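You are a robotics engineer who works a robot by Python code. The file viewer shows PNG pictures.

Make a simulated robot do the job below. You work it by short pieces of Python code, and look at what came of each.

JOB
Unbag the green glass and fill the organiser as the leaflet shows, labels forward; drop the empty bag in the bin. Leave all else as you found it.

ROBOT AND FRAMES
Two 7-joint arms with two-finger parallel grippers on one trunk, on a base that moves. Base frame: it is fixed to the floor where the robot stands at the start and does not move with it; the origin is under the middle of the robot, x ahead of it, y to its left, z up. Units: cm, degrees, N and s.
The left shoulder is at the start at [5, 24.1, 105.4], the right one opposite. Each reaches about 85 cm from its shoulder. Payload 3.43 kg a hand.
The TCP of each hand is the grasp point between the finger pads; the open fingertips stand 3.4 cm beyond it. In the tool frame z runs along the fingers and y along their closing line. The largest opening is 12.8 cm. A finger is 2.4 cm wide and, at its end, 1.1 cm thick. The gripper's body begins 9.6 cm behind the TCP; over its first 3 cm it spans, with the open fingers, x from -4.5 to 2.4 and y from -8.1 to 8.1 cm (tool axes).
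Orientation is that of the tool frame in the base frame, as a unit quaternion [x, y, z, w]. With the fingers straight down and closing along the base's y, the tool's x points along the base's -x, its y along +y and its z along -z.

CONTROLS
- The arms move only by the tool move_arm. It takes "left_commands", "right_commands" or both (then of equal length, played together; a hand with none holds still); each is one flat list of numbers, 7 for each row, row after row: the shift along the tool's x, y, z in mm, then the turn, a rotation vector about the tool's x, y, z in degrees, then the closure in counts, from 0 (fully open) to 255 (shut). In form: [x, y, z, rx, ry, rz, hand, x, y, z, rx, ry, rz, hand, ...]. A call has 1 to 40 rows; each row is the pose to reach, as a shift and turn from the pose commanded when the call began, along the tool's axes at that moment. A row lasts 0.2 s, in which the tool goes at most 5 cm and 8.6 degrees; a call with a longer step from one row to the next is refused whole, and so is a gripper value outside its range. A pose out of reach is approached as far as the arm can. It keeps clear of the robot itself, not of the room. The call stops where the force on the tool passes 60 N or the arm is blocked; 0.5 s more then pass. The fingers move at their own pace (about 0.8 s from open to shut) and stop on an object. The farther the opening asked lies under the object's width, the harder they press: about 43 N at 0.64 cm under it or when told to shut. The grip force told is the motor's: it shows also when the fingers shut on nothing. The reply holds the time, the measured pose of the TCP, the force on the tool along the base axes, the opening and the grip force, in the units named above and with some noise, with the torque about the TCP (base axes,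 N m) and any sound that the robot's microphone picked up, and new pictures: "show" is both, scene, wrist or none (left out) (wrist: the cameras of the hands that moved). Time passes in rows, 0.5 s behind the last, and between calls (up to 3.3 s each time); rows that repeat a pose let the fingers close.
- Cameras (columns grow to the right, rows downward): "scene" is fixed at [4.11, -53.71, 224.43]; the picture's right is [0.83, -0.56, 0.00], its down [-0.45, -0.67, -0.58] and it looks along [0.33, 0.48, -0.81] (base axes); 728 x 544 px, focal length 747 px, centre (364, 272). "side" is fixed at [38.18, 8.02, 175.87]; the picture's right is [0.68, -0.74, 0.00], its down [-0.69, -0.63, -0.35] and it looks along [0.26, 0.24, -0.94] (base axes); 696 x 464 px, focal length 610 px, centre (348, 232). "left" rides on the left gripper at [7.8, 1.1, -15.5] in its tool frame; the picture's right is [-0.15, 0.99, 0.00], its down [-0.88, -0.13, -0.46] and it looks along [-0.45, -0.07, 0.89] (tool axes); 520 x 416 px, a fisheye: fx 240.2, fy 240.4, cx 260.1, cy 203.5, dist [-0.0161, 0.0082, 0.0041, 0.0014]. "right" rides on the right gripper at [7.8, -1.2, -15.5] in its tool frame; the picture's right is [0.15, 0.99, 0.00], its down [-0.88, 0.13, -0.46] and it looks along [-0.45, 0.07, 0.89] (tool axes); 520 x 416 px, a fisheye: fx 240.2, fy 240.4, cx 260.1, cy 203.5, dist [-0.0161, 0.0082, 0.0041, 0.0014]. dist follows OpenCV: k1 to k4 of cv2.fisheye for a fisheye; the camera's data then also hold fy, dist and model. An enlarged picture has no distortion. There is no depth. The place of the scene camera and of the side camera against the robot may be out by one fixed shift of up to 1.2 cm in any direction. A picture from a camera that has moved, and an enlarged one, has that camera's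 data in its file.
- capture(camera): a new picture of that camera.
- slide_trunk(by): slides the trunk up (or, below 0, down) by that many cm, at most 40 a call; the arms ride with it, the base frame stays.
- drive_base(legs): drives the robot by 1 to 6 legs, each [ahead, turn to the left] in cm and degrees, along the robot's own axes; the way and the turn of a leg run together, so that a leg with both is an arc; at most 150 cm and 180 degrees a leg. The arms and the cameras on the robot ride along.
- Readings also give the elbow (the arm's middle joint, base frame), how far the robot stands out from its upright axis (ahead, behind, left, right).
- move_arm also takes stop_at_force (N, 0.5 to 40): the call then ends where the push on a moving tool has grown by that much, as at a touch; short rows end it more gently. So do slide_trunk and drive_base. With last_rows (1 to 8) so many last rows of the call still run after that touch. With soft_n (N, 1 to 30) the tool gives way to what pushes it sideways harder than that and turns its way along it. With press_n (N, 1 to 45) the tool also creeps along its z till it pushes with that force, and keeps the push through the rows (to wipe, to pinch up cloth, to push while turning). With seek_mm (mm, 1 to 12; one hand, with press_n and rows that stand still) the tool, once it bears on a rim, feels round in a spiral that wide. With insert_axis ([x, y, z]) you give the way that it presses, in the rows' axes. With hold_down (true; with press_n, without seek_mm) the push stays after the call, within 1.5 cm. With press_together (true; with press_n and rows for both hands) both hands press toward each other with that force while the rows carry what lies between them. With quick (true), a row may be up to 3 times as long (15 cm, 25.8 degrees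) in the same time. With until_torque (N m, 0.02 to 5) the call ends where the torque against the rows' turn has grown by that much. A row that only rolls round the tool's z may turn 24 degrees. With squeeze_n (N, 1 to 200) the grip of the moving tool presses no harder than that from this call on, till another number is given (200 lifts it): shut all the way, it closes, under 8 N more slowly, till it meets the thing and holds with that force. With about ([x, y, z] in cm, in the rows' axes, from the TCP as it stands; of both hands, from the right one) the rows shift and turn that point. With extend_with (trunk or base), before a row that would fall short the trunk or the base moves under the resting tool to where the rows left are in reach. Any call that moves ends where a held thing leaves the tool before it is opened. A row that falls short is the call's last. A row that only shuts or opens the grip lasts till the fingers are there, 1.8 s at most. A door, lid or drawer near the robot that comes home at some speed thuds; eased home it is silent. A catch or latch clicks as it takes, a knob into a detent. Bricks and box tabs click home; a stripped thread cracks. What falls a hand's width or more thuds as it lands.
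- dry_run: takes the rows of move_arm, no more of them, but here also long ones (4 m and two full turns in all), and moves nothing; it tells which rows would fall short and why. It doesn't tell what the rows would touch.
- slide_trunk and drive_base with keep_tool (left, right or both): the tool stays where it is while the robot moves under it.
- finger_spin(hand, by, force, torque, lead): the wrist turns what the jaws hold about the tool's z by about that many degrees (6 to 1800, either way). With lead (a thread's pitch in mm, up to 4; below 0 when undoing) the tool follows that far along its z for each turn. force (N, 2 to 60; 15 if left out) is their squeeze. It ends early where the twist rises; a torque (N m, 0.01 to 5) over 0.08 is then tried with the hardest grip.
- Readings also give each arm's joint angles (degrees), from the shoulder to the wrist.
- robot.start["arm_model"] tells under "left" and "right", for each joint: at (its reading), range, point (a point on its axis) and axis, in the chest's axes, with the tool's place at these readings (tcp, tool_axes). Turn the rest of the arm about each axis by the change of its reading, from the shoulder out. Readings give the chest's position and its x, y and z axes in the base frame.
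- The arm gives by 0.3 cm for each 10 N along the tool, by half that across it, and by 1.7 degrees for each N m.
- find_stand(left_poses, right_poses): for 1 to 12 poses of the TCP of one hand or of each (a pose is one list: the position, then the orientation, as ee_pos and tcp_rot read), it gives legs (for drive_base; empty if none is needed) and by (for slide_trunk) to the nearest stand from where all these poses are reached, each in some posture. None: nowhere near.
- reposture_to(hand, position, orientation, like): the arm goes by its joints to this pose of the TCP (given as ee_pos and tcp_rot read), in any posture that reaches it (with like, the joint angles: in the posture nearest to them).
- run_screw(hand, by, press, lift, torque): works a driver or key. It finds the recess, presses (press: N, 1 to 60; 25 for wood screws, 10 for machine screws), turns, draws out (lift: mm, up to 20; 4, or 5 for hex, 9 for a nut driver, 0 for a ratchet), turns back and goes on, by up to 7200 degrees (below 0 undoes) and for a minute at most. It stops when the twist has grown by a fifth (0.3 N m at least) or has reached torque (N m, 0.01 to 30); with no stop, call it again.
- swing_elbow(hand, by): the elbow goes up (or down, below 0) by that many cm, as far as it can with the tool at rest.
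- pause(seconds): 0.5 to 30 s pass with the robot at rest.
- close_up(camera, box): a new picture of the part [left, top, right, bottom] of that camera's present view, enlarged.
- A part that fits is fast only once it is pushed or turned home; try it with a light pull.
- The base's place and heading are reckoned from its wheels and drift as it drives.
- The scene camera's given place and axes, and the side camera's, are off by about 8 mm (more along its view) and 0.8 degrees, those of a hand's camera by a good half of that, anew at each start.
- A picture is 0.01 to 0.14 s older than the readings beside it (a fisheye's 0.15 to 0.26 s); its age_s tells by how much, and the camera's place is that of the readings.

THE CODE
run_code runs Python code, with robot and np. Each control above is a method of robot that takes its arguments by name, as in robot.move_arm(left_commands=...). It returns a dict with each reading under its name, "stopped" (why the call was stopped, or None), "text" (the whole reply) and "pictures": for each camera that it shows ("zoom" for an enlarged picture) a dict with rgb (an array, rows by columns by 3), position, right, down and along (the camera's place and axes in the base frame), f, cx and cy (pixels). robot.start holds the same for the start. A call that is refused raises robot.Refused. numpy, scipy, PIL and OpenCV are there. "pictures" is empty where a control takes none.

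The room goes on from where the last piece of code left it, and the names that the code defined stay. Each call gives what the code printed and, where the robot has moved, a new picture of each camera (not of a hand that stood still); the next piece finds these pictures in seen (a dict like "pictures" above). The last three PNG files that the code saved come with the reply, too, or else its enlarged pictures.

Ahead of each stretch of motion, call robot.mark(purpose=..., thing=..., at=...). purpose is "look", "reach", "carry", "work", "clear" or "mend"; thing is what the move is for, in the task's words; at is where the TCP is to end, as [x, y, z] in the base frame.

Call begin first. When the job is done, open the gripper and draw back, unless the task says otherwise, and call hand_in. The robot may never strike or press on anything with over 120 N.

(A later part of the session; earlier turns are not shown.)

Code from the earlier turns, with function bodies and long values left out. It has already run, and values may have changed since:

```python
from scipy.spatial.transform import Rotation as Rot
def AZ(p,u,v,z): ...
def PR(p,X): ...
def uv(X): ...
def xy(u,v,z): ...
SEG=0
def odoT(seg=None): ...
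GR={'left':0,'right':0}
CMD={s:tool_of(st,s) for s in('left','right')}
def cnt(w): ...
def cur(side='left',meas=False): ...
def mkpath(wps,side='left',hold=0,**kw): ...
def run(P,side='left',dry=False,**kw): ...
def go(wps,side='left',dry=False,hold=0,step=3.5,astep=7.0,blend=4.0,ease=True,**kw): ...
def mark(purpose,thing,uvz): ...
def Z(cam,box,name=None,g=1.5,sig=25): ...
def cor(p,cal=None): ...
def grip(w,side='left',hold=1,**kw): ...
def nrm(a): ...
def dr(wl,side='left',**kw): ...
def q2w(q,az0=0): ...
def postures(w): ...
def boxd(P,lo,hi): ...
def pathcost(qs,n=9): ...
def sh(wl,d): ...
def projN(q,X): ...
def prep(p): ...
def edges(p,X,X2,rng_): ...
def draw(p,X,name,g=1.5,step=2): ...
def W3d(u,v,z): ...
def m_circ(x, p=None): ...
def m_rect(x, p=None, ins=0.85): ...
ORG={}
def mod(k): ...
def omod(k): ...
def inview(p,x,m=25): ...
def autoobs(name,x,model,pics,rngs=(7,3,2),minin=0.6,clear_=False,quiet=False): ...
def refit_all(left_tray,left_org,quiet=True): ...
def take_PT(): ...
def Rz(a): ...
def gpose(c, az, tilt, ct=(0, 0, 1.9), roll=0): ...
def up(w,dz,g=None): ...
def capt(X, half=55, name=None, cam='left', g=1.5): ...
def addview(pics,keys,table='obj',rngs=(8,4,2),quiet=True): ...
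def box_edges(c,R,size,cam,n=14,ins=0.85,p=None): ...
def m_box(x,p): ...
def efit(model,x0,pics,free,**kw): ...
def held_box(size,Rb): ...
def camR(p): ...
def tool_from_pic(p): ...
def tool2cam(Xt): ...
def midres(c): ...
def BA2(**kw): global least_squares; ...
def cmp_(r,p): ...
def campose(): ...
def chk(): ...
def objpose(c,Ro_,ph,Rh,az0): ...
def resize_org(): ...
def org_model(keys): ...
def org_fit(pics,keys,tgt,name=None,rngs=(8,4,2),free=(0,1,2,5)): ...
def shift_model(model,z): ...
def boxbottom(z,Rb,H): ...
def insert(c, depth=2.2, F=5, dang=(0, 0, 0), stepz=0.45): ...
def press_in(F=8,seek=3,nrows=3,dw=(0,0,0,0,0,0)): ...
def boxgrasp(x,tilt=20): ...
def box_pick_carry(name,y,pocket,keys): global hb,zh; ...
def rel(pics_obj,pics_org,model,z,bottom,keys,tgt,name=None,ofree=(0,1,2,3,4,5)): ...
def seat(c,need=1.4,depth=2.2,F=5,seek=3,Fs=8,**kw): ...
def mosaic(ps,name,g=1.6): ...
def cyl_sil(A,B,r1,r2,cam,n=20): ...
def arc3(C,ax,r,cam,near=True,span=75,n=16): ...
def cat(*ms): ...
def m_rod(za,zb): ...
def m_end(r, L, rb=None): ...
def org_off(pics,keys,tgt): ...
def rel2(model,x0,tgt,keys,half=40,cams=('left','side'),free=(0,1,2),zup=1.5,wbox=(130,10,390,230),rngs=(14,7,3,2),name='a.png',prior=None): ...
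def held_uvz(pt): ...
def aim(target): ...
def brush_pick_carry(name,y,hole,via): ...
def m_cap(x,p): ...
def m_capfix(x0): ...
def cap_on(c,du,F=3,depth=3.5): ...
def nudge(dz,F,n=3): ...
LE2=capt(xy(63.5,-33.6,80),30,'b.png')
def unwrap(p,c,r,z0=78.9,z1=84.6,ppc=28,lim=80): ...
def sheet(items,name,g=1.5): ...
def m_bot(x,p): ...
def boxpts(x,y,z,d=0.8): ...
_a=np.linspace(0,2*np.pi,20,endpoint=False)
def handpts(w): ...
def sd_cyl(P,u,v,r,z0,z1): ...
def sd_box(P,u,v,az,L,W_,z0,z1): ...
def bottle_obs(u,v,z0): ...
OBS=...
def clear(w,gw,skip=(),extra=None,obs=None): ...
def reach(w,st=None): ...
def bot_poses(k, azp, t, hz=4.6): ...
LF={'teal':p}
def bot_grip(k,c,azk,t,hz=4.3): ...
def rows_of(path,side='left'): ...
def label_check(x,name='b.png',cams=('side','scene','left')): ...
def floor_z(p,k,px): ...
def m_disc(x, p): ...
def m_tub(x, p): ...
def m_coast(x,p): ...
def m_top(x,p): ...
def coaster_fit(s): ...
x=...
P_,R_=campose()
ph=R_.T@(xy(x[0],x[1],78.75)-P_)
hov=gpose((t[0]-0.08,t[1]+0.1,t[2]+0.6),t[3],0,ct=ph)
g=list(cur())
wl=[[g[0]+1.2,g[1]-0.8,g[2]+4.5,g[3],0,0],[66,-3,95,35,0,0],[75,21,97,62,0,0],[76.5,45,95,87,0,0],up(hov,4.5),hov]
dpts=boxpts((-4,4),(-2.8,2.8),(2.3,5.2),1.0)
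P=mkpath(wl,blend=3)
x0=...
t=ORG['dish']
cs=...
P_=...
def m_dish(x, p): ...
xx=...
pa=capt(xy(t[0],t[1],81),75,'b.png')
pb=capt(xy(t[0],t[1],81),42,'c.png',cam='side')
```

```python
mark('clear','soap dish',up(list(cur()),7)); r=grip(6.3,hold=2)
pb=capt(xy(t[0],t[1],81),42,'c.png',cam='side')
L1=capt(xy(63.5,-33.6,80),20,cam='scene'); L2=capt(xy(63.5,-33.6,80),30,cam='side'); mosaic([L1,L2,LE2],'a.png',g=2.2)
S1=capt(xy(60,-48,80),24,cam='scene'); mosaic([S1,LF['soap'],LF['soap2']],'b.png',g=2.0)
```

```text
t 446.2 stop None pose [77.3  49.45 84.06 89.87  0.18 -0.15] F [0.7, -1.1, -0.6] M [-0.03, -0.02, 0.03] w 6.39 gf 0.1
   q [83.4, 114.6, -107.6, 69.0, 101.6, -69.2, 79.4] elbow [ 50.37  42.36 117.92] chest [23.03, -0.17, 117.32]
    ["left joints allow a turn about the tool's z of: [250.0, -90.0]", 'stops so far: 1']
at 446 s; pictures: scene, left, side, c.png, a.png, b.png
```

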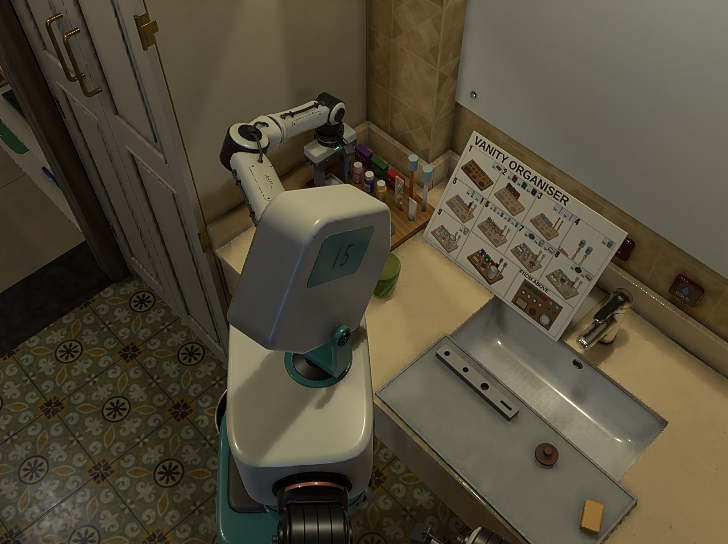

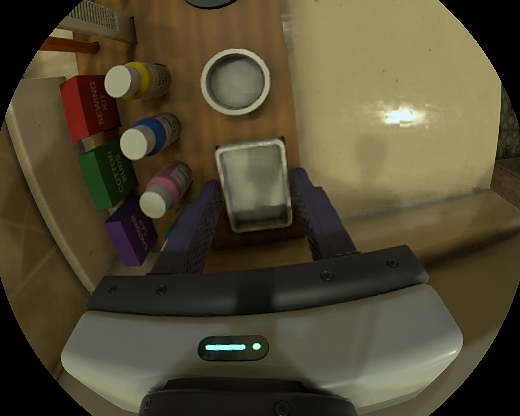

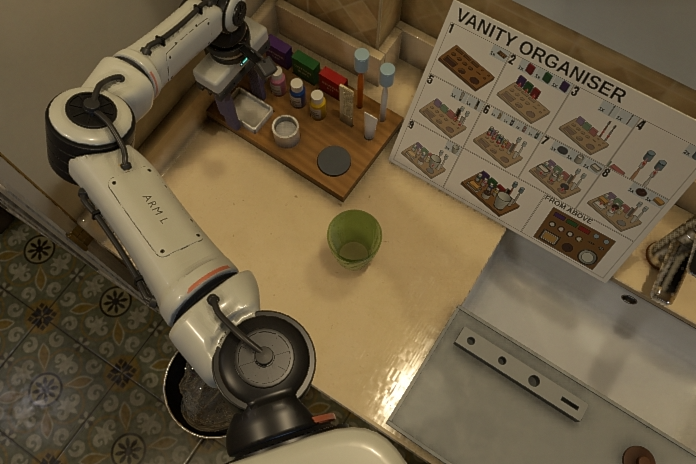

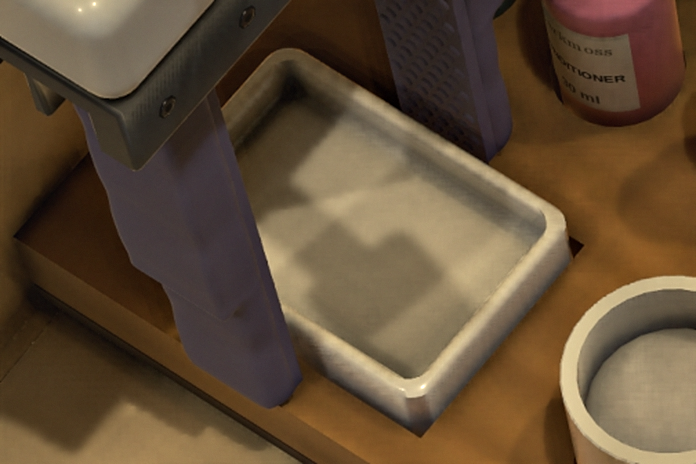

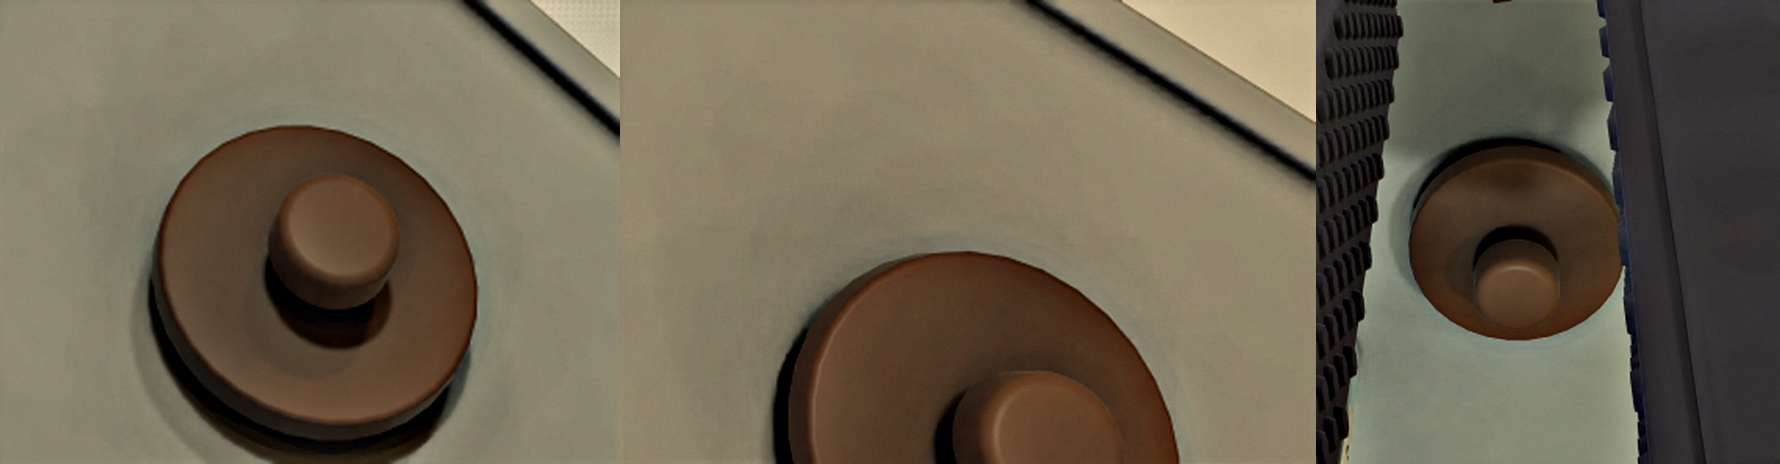

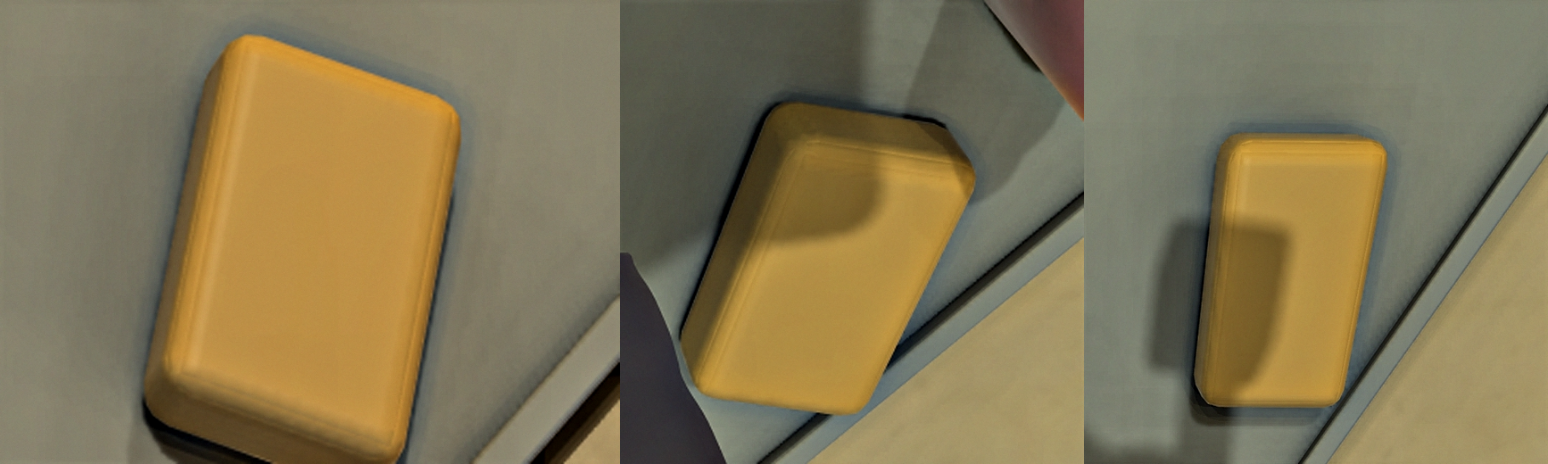

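```python
def m_lid(x,p):  # u,v,z disc top,r,h disc,knob height over disc,knob r
    C=xy(*(np.array(x[:3])+p.get('off',np.zeros(3)))); cam=cor(p)['position']; ax=np.array([0,0,1.])
    return cat(arc3(C-0.05*ax,ax,x[3],cam,near=False,span=85,n=30),arc3(C-ax*(x[4]-0.04),ax,x[3],cam,near=True,span=70,n=24),arc3(C+(x[5]-0.12)*ax,ax,x[6]-0.03,cam,near=False,span=85,n=20))
xl0=np.array([63.6,-33.55,80.0,2.3,0.55,1.45,0.93])
xl,e,i=efit(m_lid,xl0,[L1,L2],[0,1,2,3,4,5,6],rngs=(20,10,5,2)); print('lid',xl.round(2),e,i); draw(L1,m_lid(xl,L1)[0],'a.png',step=1)
for P_ in (LE2,LF['lid']):
    x_,e,i=efit(m_lid,xl-[0.35,0.15,0,0,0,0,0],[P_],[0,1,5],rngs=(20,10,5,2)); print(x_.round(2),e,i)
xs0=np.array([60.0,-48.0,80.6,22,5.6,3.7,1.85])
def m_soap(x,p):
    y=np.array(x,float); y[:3]+=p.get('off',np.zeros(3)); y[2]-=0.08; y[6]-=0.15; return m_tub(y,p)
xs,e,i=efit(m_soap,xs0,[S1],[0,1,3,4,5],rngs=(24,12,5,2)); print('soap scene',xs.round(2),e,i); draw(S1,m_soap(xs,S1)[0],'b.png',step=1)
xs2,e,i=efit(m_soap,xs-[0.4,0.2,0,0,0,0,0],[LF['soap'],LF['soap2']],[0,1,3,4,5],rngs=(24,12,5,2)); print('soap hand',xs2.round(2),e,i); draw(LF['soap'],m_soap(xs2,LF['soap'])[0],'c.png',step=1)
print('dish inner: rim far corner',uv(AZ(pb,290,66,81.4)).round(2),'floor',[uv(AZ(pb,296,96,z)).round(2) for z in (80.6,80.3,80.0)])
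```

```text
lid [ 63.31 -34.03  79.52   2.36  -0.09   0.72   2.11] 0.44 0.47
[ 62.78 -34.02  79.52   2.36  -0.09   1.1    2.11] 0.49 0.46
[ 62.71 -34.24  79.52   2.36  -0.09   1.47   2.11] 0.56 0.45
soap scene [ 59.97 -48.06  80.6   27.76   5.15   3.53   1.85] 0.23 1.0
soap hand [ 59.31 -48.4   80.6   27.79   5.71   3.5    1.85] 0.42 0.66
dish inner: rim far corner [79.74 52.93 81.4 ] floor [array([79.56, 52.77, 80.6 ]), array([79.69, 52.94, 80.3 ]), array([79.81, 53.09, 80.  ])]
at 446 s; pictures: a.png, b.png, c.png
```

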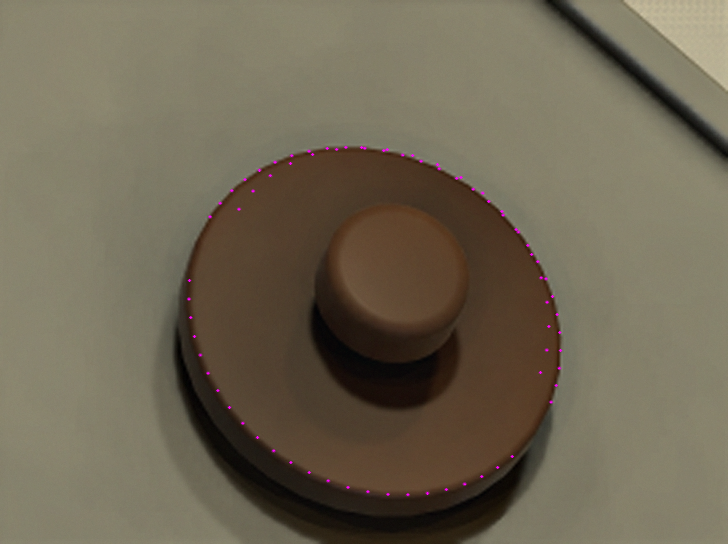

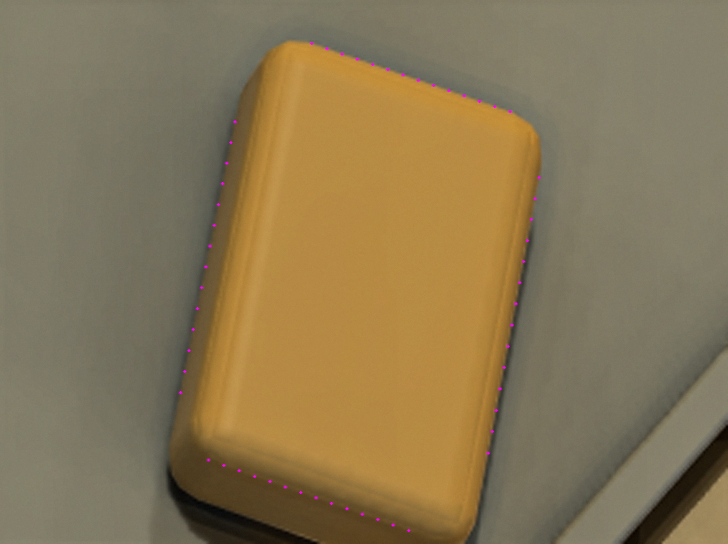

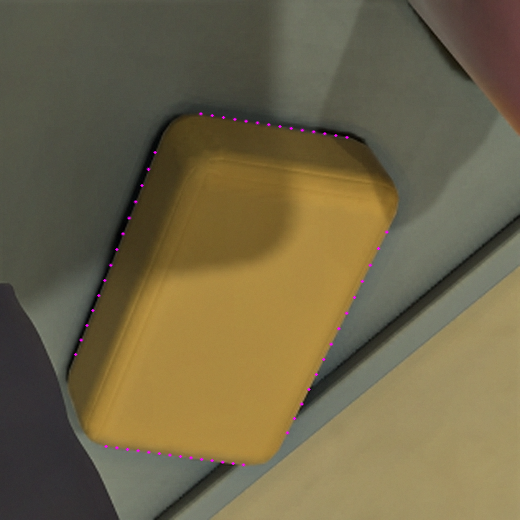

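```python
for z in (79.9,80.1): print(uv(AZ(L1,373,322,z)).round(2))
s=uv(AZ(L1,373,322,80.0))
xl,e,i=efit(m_lid,np.array([s[0],s[1],80.0,2.3,0.56,1.65,0.9]),[L1,L2],[0,1,2,3,4,5,6],rngs=(6,4,2)); print('lid',xl.round(2),e,i)
for P_ in (LE2,LF['lid']):
    x_,e,i=efit(m_lid,xl-[0.35,0.15,0,0,0,0,0],[P_],[0,1],rngs=(24,10,5,2)); x_,e,i=efit(m_lid,x_,[P_],[0,1,5],rngs=(6,4,2)); print(x_.round(2),e,i)
draw(L1,m_lid(xl,L1)[0],'a.png',step=1)
WL=Z('left',[330,150,520,340],'b.png'); WS=Z('side',[90,90,240,190],'c.png')
F_=robot.capture(camera='left')['pictures']['left']; F_['cam']='left'; F_['seg']=SEG; P_,R_=campose()
for y in (-8,-7.2,-6.5,6.5,7.2,8): print(y,PR(F_,P_+R_@np.array([2.4,y,-9.6])).round(0))
```

```text
[ 63.11 -34.09  79.9 ]
[ 63.02 -34.12  80.1 ]
lid [ 63.04 -34.12  80.09   2.35   0.61   1.45   0.96] 0.44 0.62
[ 62.79 -34.07  80.09   2.35   0.61   1.51   0.96] 0.48 0.8
[ 62.74 -34.2   80.09   2.35   0.61   1.58   0.96] 0.37 0.8
-8 [ 78. 274.]
-7.2 [ 88. 275.]
-6.5 [ 98. 275.]
6.5 [411. 243.]
7.2 [426. 239.]
8 [440. 236.]
at 446 s; pictures: a.png, b.png, c.png
```

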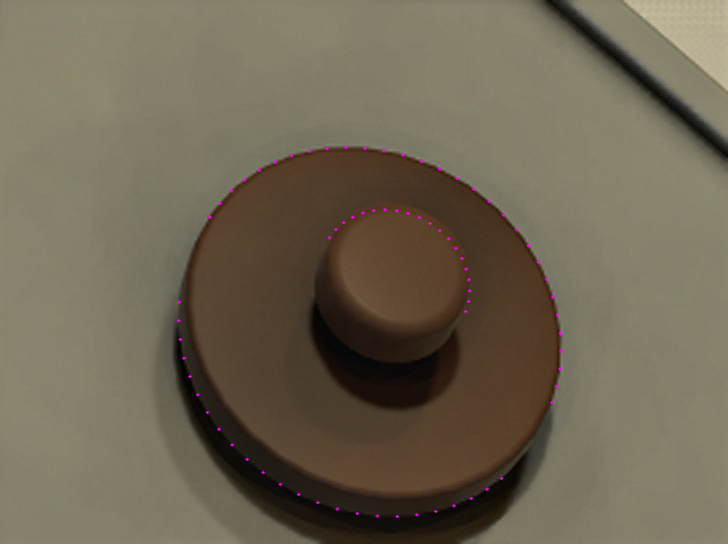

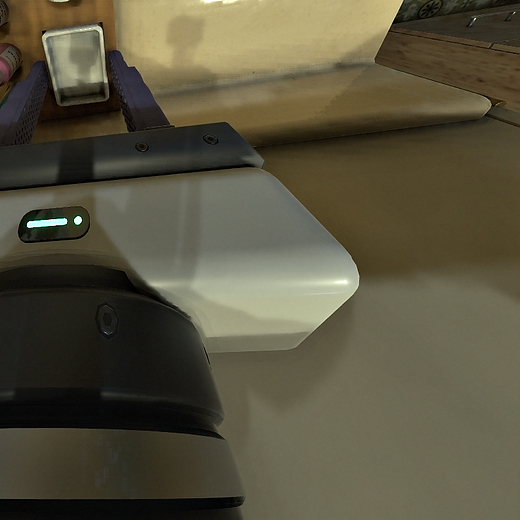

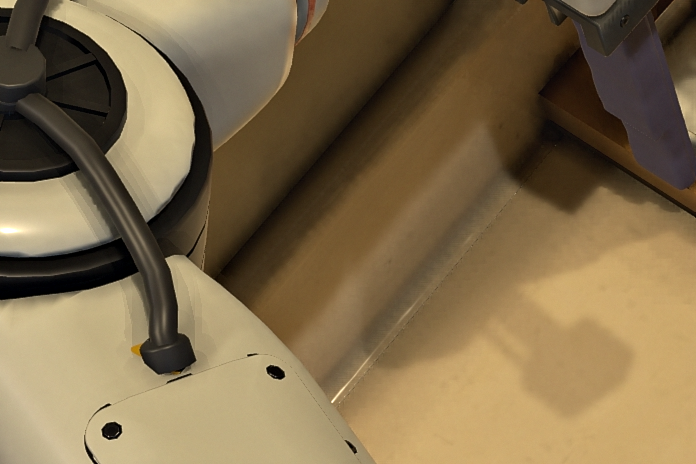

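```python
for z in (84,85,86,87): print(z,[uv(AZ(WL,*a_,z))[:2].round(1) for a_ in [(262,148),(400,130),(490,117)]],[uv(AZ(WS,*a_,z))[:2].round(1) for a_ in [(218,277),(330,148),(440,18)]])
OBS['dish']=[('b',77.33,49.5,89.8,8,5.6,78,81.45)]; OBS['lid']=[('c',62.8,-34.15,2.35,78,80.1),('c',62.8,-34.15,0.95,78,81.65)]; OBS['soap']=[('b',59.35,-48.35,27.8,5.7,3.5,78,80.7)]
ST=(22.75,-3.55,-37.4,117.3)
for az in (0,-20,-40): print('lid',az,reach([62.8,-34.15,84.0,az,0,0]))
for t_ in (12,15,18,21):
    a=gpose((59.35,-48.35,79.85),-62.2,t_,ct=(0,0,3.7)); b=gpose((77.33,49.5,81.9),-0.2,t_,ct=(0,0,3.7)); print(t_,reach(a),reach(up(a,4)),reach(b),clear(b,6.4,('dish','org')))
```

```text
84 [array([59.3, 60. ]), array([46.4, 59.5]), array([38.7, 59.1])] [array([59.5, 58.4]), array([65.9, 58.6]), array([72.5, 58.8])]
85 [array([60.3, 58.8]), array([48.2, 58.4]), array([41., 58.])] [array([59.3, 57.8]), array([65.6, 58. ]), array([72.2, 58.2])]
86 [array([61.4, 57.7]), array([50. , 57.2]), array([43.4, 56.8])] [array([59. , 57.2]), array([65.3, 57.3]), array([71.8, 57.6])]
87 [array([62.4, 56.5]), array([51.9, 56.1]), array([45.7, 55.7])] [array([58.8, 56.6]), array([65. , 56.7]), array([71.4, 57. ])]
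lid 0 (np.float64(52.3), 13, [87, 6, -104, 70, 92, -76, 102])
lid -20 (np.float64(52.3), 13, [87, 6, -104, 70, 92, -76, 82])
lid -40 (np.float64(52.3), 13, [87, 6, -104, 70, 92, -76, 62])
12 (np.float64(58.9), 7, [83, -18, -105, 38, 89, -67, 34]) (np.float64(58.4), 8, [87, -17, -102, 42, 90, -70, 36]) (np.float64(48.6), 20, [92, 128, -106, 82, 92, -64, -9]) (0.98, 'wall')
15 (np.float64(57.7), 10, [83, -15, -105, 46, 85, -64, 40]) (np.float64(57.0), 10, [88, -14, -103, 50, 86, -68, 41]) (np.float64(47.8), 20, [93, 130, -107, 85, 92, -60, -9]) (0.97, 'wall')
18 (np.float64(56.5), 11, [84, -12, -105, 53, 80, -62, 45]) (np.float64(55.8), 12, [88, -11, -103, 56, 82, -65, 46]) (np.float64(47.0), 20, [93, 133, -107, 87, 92, -57, -9]) (0.97, 'wall')
21 (np.float64(55.3), 13, [84, -10, -106, 58, 76, -60, 50]) (np.float64(54.5), 13, [88, -9, -103, 61, 78, -63, 50]) (np.float64(46.4), 18, [93, 135, -108, 89, 92, -54, -10]) (0.97, 'wall')
at 446 s; pictures: none, as the robot has not moved
```

```python
w=list(cur()); hov=[62.9,-34.15,86.3,-10,0,0]
wl=[[w[0]-0.2,w[1]-0.2,w[2]+7.5,90,0,0,cnt(6.39)],[75,36,96,72,0,0,cnt(6.39)],[66,-20,94.5,0,0,0,cnt(3.3)],up(hov,3),hov]
P=mkpath(wl,blend=3); print([clear(list(w_),12.8*(1-w_[6]/255),('dish','org')) for w_ in P[::2]])
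if dr(wl,blend=3):
    mark('reach','jar lid',up(hov,-2.15)); r=go(wl,blend=3)
    p=capt(xy(62.9,-34.15,80.5),50); x,e,i=efit(m_lid,np.array([62.95,-34.1,80.09,2.35,0.61,1.52,0.96]),[p],[0,1],rngs=(14,8,4,2)); print(x,e,i); draw(p,m_lid(x,p)[0],'a.png',step=1)
    q=capt(xy(78,44,81),60,'b.png',cam='side'); chk()
```

```text
[(1.04, 'pink'), (2.1, 'pink'), (4.72, 'blue'), (6.11, 'comb'), (7.69, 'comb'), (4.58, 'glass'), (4.02, 'glass'), (4.66, 'glass'), (9.62, 'glass'), (11.18, 'rack'), (10.94, 'rack'), (10.75, 'rack'), (9.15, 'rack'), (5.57, 'lid'), (2.39, 'lid')]
30 every row is in reach
t 452.7 stop None pose [ 62.65 -34.13  86.68 -10.04  -0.34   0.35] F [-0.3, 0.2, -0.8] M [-0.02, 0.02, 0.01] w 3.28 gf 0.0
   q [76.9, 7.6, -83.4, 71.6, 76.4, -90.1, 90.7] elbow [ 66.78  -4.2  110.64] chest [23.0, -0.23, 117.46]
    ["left joints allow a turn about the tool's z of: [260.0, -80.0]", 'stops so far: 1']
[ 62.88343663 -34.05587527  80.09         2.35         0.61
   1.52         0.96      ] 0.47 0.42
cam-derived [ 62.56 -34.19  86.76 -10.08  -0.25   0.33] minus cmd [-0.34 -0.04  0.46 -0.08 -0.25  0.33]
at 453 s; pictures: scene, left, side, a.png, b.png
```

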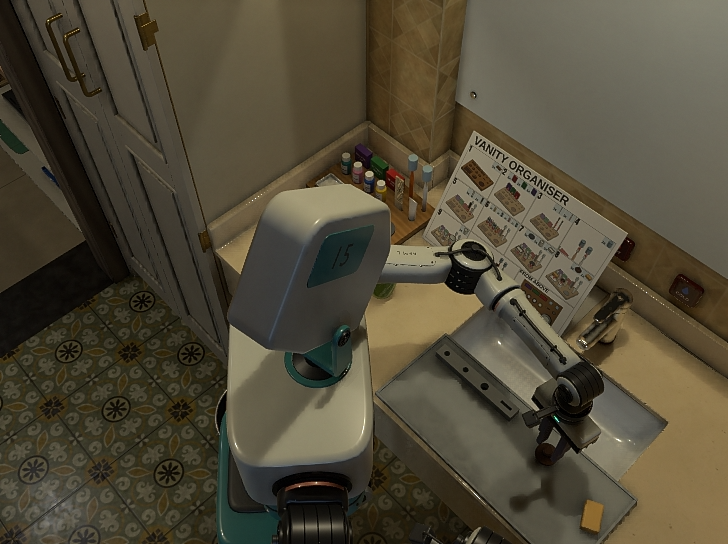

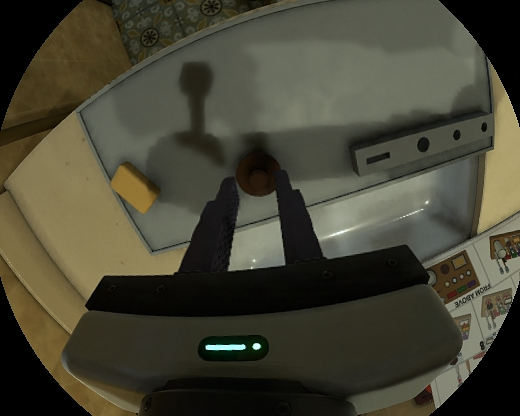

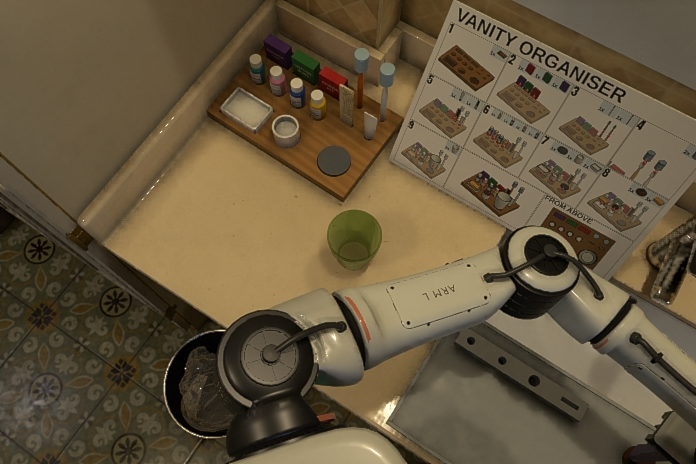

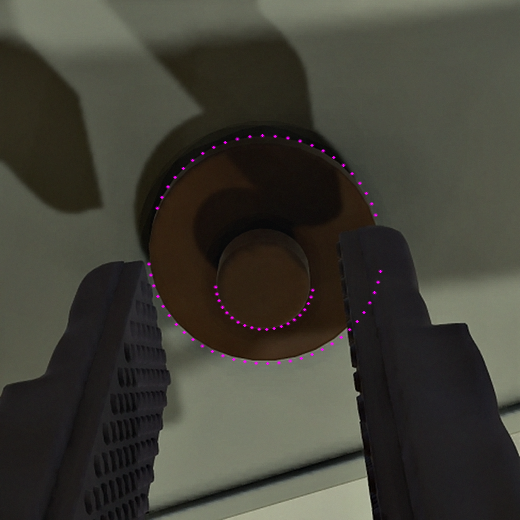

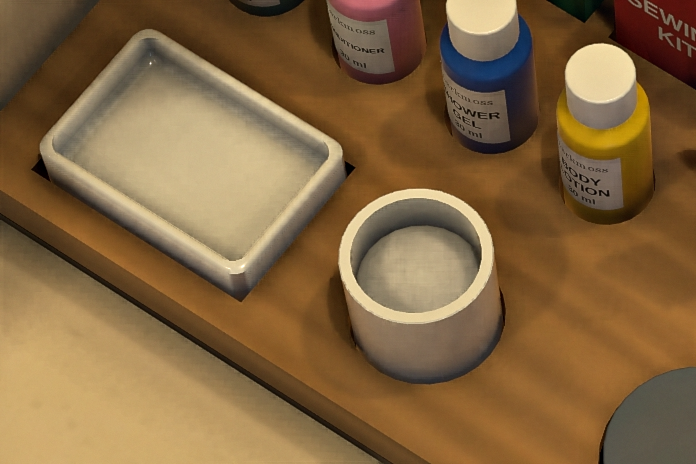

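```python
q['off']=np.zeros(3); jr,e,i=efit(m_circ,np.array([77.3,40.55,83.75,2.28]),[q],[0,1,3],rngs=(6,4,2)); print('jar rim',jr.round(2),e,i)
ji,e,i=efit(m_circ,np.array([jr[0],jr[1],83.75,1.88]),[q],[0,1,3],rngs=(6,4,2)); print('inner',ji.round(2),e,i)
g=aim([x[0],x[1],84.08,-10,0,0]); xlid=x.copy()
r=go([g+[GR['left']]],step=1.4,stop_at_force=4); r=grip(0,squeeze_n=20)
P_,R_=campose(); ph=R_.T@(xy(x[0],x[1],78.75)-P_); ph[1]=0; print(ph)
hov=gpose((77.33,40.45,83.75+0.5),0,0,ct=ph); g=list(cur())
wl=[up(g,6),[74,-2,95,-5,0,0],[77,30,96,0,0,0],up(hov,3),hov]
P=mkpath(wl,blend=3); print([clear(list(w_),1.9,('lid',),extra=np.c_[2.35*np.cos(_a),2.35*np.sin(_a),np.full(20,5.3)]) for w_ in P[::2]])
if dr(wl,blend=3):
    mark('carry','jar lid',up(hov,-1.25)); r=go(wl,blend=3)
    x0=np.array(held_uvz(ph)); print(x0)
    pa=capt(xy(77.3,40.5,84.5),48,'b.png',g=2.2); pb=capt(xy(77.3,40.5,84.5),28,'c.png',cam='side',g=2.2)
```

```text
jar rim [77.36 40.65 83.75  2.29] 0.2 1.0
inner [77.38 40.67 83.75  1.94] 0.11 1.0
cmd-cam [ 0.34  0.04 -0.46  0.08  0.25 -0.33]
resync; dev 0.67 cm 0.2 deg
t 454.1 stop None pose [ 62.86 -33.84  84.29  -9.92  -0.    -0.12] F [0.2, 0.0, 0.1] M [-0.02, 0.0, 0.0] w 3.28 gf 0.1
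   q [75.0, 7.4, -85.4, 69.9, 75.2, -87.4, 89.9] elbow [ 66.42  -4.13 109.87] chest [22.99, -0.2, 117.61]
    ["left joints allow a turn about the tool's z of: [260.0, -80.0]", 'stops so far: 1']
t 455.8 stop None pose [ 62.86 -33.85  84.27  -9.92  -0.    -0.  ] F [0.3, 0.8, 0.4] M [0.01, -0.03, -0.03] w 1.68 gf 21.3
   q [75.0, 7.4, -85.4, 69.9, 75.1, -87.4, 89.9] elbow [ 66.42  -4.13 109.87] chest [22.99, -0.2, 117.61]
    ["left joints allow a turn about the tool's z of: [260.0, -80.0]", 'stops so far: 1']
[-0.13947466  0.          5.40749498]
[(1.27, 'tray'), (6.04, 'tray'), (5.68, 'rack'), (6.62, 'rack'), (7.81, 'rack'), (9.48, 'rack'), (11.1, 'tray'), (9.17, 'glass'), (5.0, 'glass'), (4.12, 'glass'), (6.95, 'glass'), (5.89, 'comb'), (3.57, 'jar'), (0.56, 'jar')]
27 every row is in reach
t 461.7 stop None pose [77.45 40.39 89.2  -0.41  0.1   0.23] F [-0.1, -0.1, -0.4] M [0.0, 0.0, -0.02] w 1.68 gf 20.8
   q [77.1, 118.2, -92.8, 89.7, 96.5, -75.9, 7.8] elbow [ 48.84  42.73 119.77] chest [23.08, -0.18, 117.13]
    ["left joints allow a turn about the tool's z of: [180.0, -160.0]", 'stops so far: 1']
[77.81031333 40.29104355 83.80717826]
at 462 s; pictures: scene, left, side, b.png, c.png
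```

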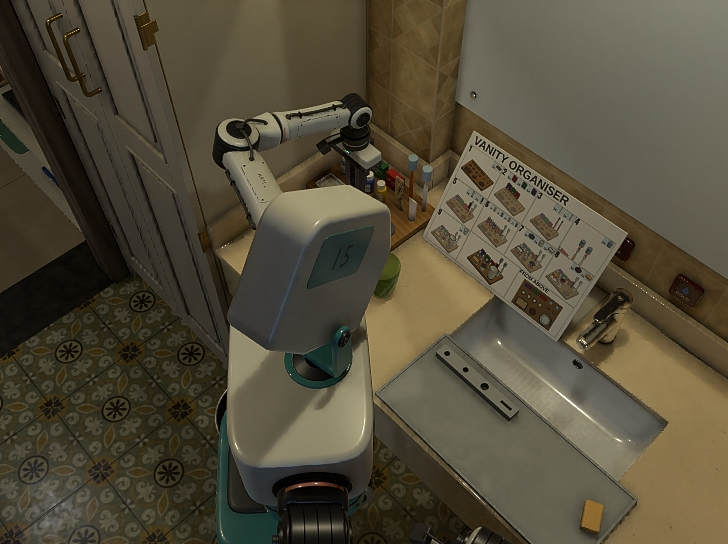

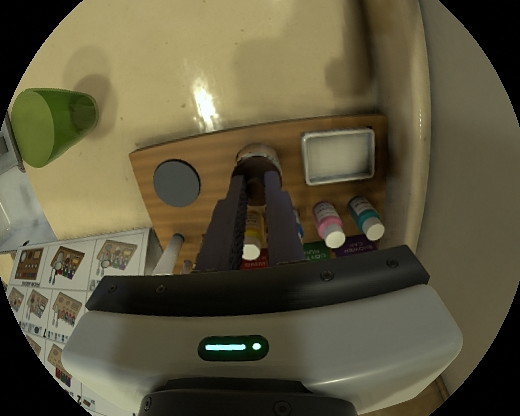

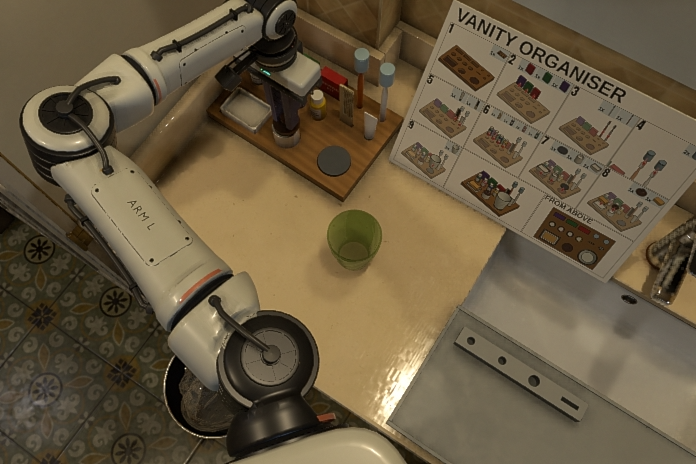

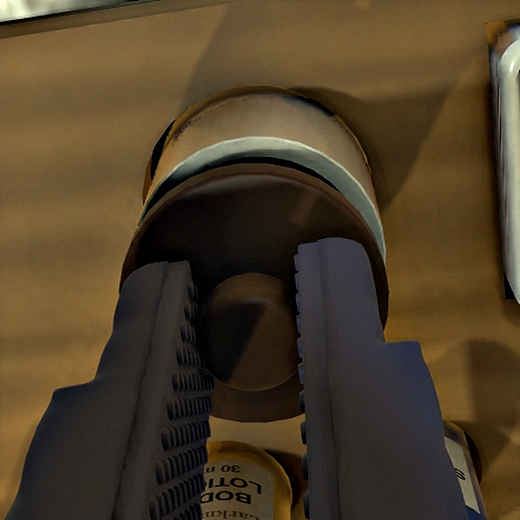

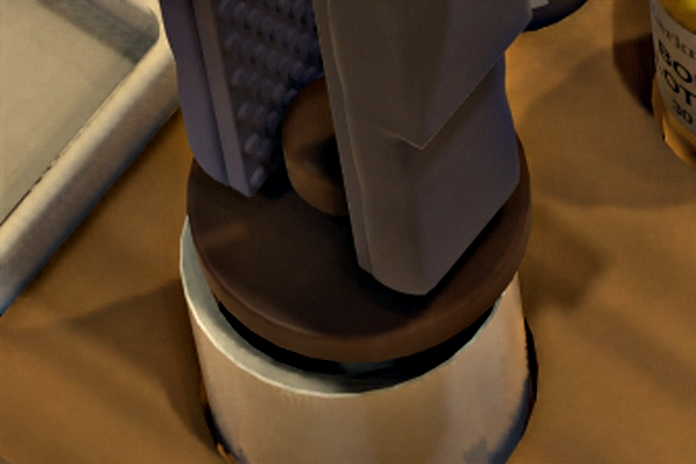

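```python
def m_rimnear(x,p):
    C=xy(*x[:3]); cam=cor(p)['position']; ax=np.array([0,0,1.])
    return cat(arc3(C,ax,2.29,cam,span=55,n=26),arc3(C,ax,1.94,cam,span=45,n=20))
J=np.array([77.36,40.65,83.75])
for P_,s in ((pa,J+[0.1,-0.15,0]),(pb,J)):
    j,e,i=efit(m_rimnear,s.copy(),[P_],[0,1],rngs=(10,5,3,2)); P_['off']=j-J; print(P_['cam'],P_['off'].round(2),e,i)
def m_lid2(x,p):  # centre of the disc's lower face
    C=xy(*(np.array(x[:3])+p['off'])); cam=cor(p)['position']; ax=np.array([0,0,1.])
    m=[arc3(C+0.04*ax,ax,2.33,cam,span=72,n=34)]
    if p['cam']=='left': m.append(arc3(C+0.56*ax,ax,2.33,cam,near=False,span=20,n=10))
    return cat(*m)
xx,e,i=efit(m_lid2,x0+[0,0.12,0.75],[pa,pb],[0,1,2],rngs=(12,6,3,2)); print(xx.round(2),e,i,(J-xx).round(2))
draw(pa,np.vstack([m_lid2(xx,pa)[0],m_rimnear(J+pa['off'],pa)[0]]),'b.png',step=1,g=2.2); draw(pb,np.vstack([m_lid2(xx,pb)[0],m_rimnear(J+pb['off'],pb)[0]]),'c.png',step=1,g=2.2)
```

```text
left [ 0.08 -0.2   0.  ] 0.39 0.89
side [0.01 0.07 0.  ] 0.5 0.5
[77.67 40.5  84.35] 0.56 0.72 [-0.31  0.15 -0.6 ]
at 462 s; pictures: b.png, c.png
```

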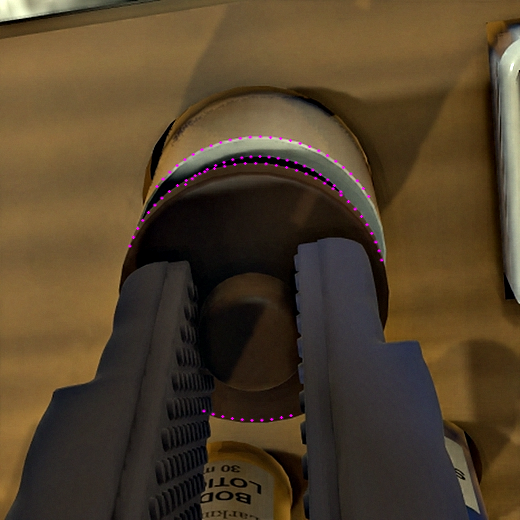

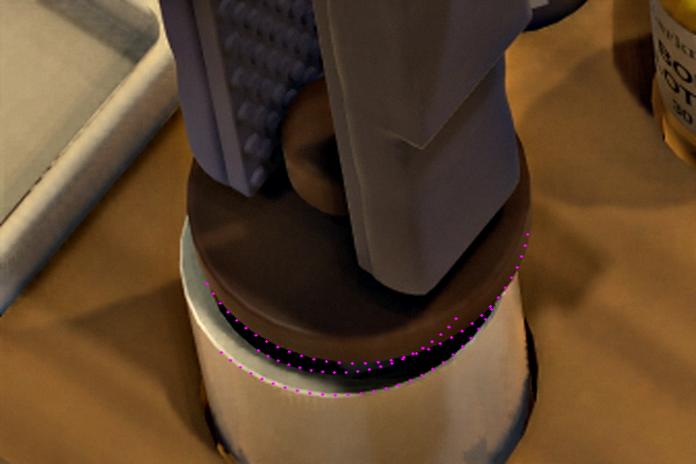

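```python
w0=cur(); z0=campose()[0][2]; c=np.array([-0.27,0.14]); P=[list(w0+[c[0]*f,c[1]*f,0.08,0,0,0])+[GR['left']] for f in (0.6,1.0,1.0)]
P+=[list(w0+[c[0],c[1],dz,0,0,0])+[GR['left']] for dz in (-0.2,-0.5,-0.8,-1.1,-1.3)]
r=run(np.array(P),stop_at_force=4); P_,R_=campose(); Ro,to=odoT(); CMD['left']=(Ro.T@(P_-to),Ro.T@R_); print('down %.2f'%(z0-P_[2]))
pa=capt(xy(77.3,40.5,84.5),48,'b.png',g=2.2); pb=capt(xy(77.3,40.5,84.5),28,'c.png',cam='side',g=2.2)
```

```text
resync; dev 0.51 cm 0.4 deg
t 463.7 stop stopped in row 8 (left hand): the force on the tool changed by as much as was asked; the commanded pose now lies on the row's line, as far along as the tool got pose [77.27 40.46 88.71 -0.41  0.11  0.12] F [-0.2, 0.3, 0.7] M [0.05, 0.02, 0.01] w 1.68 gf 20.8
   q [77.0, 118.5, -94.0, 90.1, 96.5, -74.6, 7.8] elbow [ 48.47  42.64 119.93] chest [23.07, -0.19, 117.12]
    ["left joints allow a turn about the tool's z of: [180.0, -160.0]", 'stops so far: 1', "stopped in row 8 (left hand): the force on the tool changed by as much as was asked; the commanded pose now lies on the row's line, as far along as the tool got"]
down 0.54
at 464 s; pictures: scene, left, side, b.png, c.png
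```

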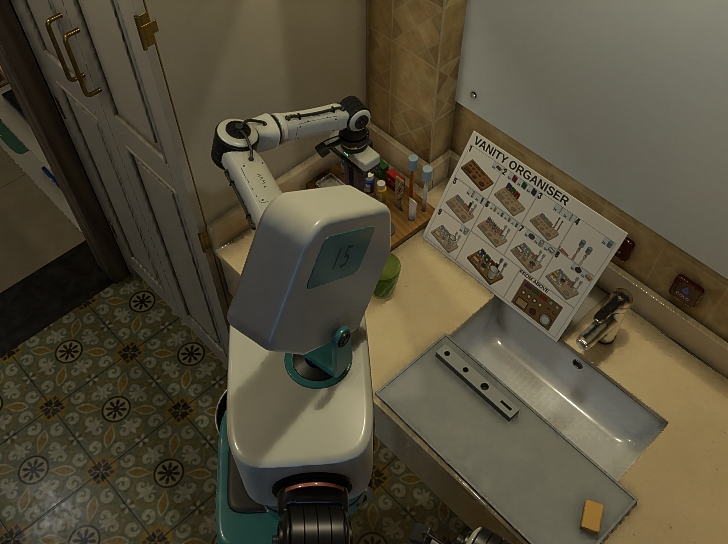

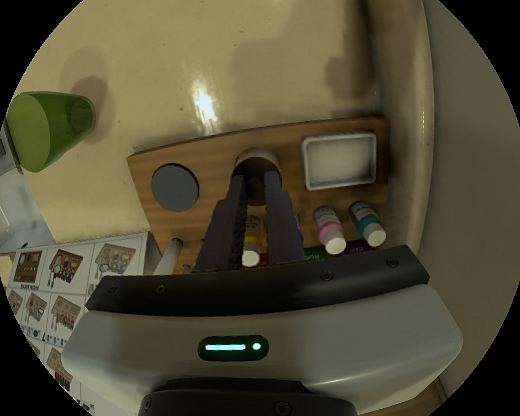

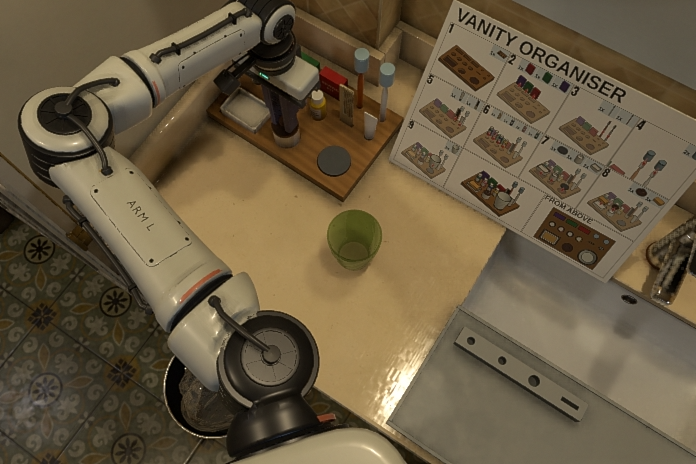

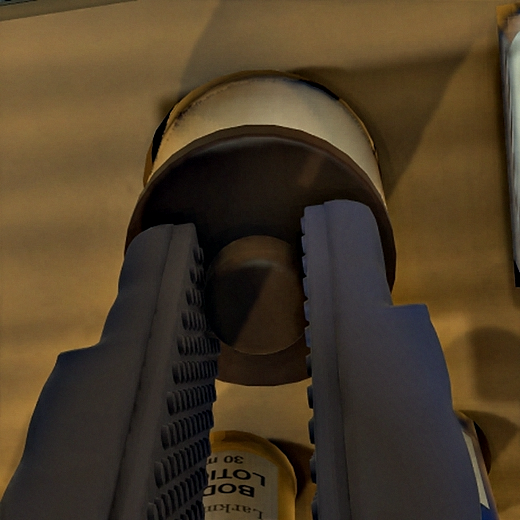

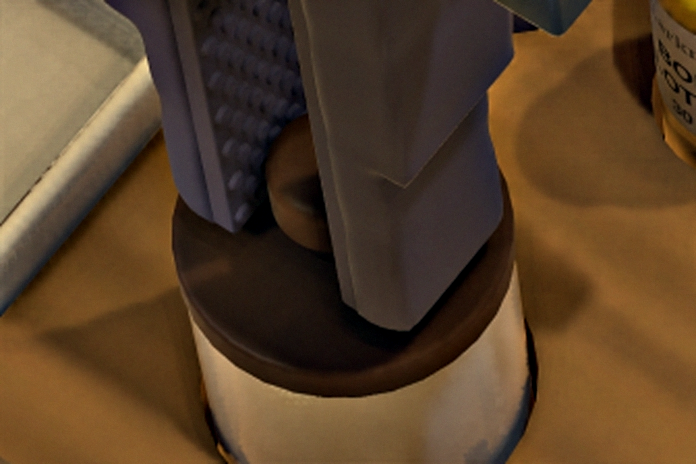

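```python
mark('work','jar lid',cur()); r=nudge(-0.7,10,n=3)
pb=capt(xy(77.3,40.5,84.5),28,'c.png',cam='side',g=2.2)
```

```text
resync; dev 0.58 cm 0.4 deg
t 465.0 stop stopped in row 3 (left hand): the force on the tool changed by as much as was asked; the commanded pose now lies on the row's line, as far along as the tool got pose [77.29 40.61 88.54 -0.17  0.33  0.13] F [0.6, -0.1, 0.8] M [0.02, 0.01, 0.03] w 1.68 gf 21.1
   q [76.9, 118.7, -94.2, 90.3, 96.5, -74.0, 7.8] elbow [ 48.35  42.93 120.  ] chest [23.07, -0.19, 117.12]
    ["left joints allow a turn about the tool's z of: [180.0, -160.0]", 'heard: snap', 'stops so far: 1', "stopped in row 3 (left hand): the force on the tool changed by as much as was asked; the commanded pose now lies on the row's line, as far along as the tool got"]
moved -0.07
at 465 s; pictures: scene, side, c.png
```

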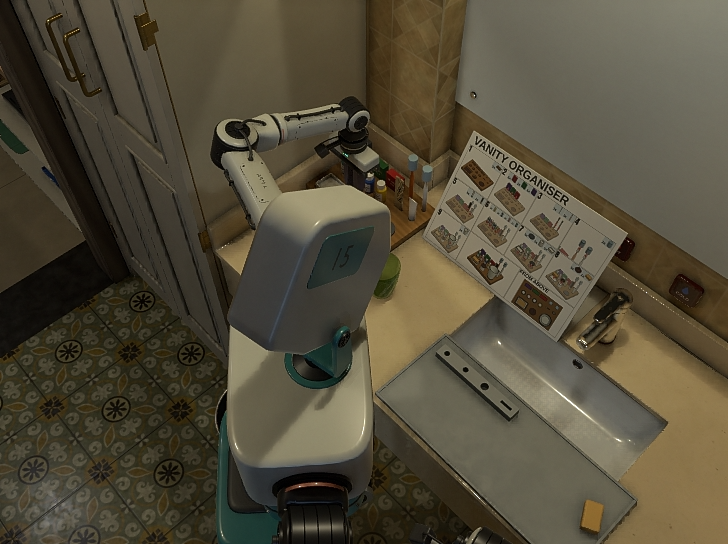

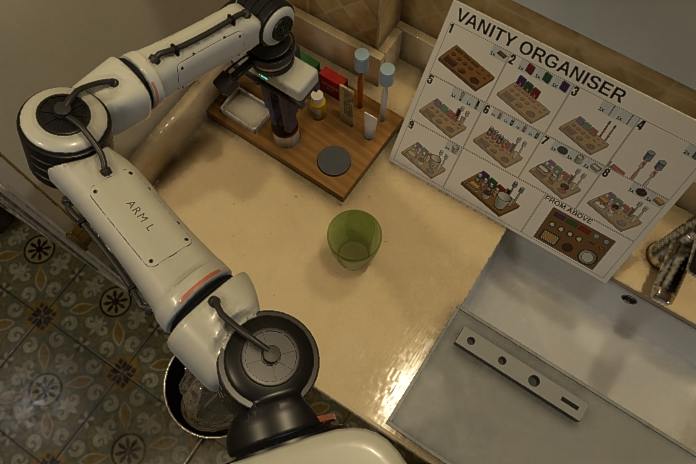

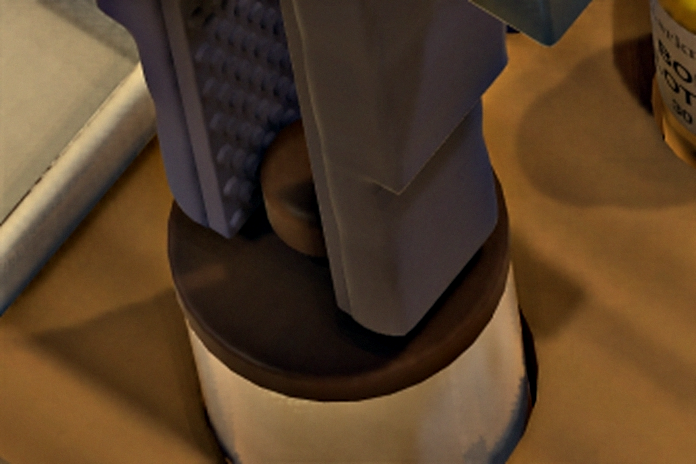

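```python
q1=capt(xy(77.3,40.5,83),34,cam='side'); r=nudge(0.75,4,n=3); q2=capt(xy(77.3,40.5,83),34,cam='side'); mosaic([q1,q2],'a.png',g=2)
```

```text
t 466.1 stop None pose [77.16 40.57 89.2  -0.17  0.33  0.13] F [0.2, 0.1, -2.0] M [0.0, -0.01, 0.02] w 1.68 gf 20.9
   q [76.6, 119.2, -92.8, 90.8, 96.6, -75.2, 7.9] elbow [ 48.18  42.75 120.3 ] chest [23.08, -0.18, 117.13]
    ["left joints allow a turn about the tool's z of: [180.0, -160.0]", 'stops so far: 1']
moved 0.71
at 466 s; pictures: scene, left, side, a.png
```

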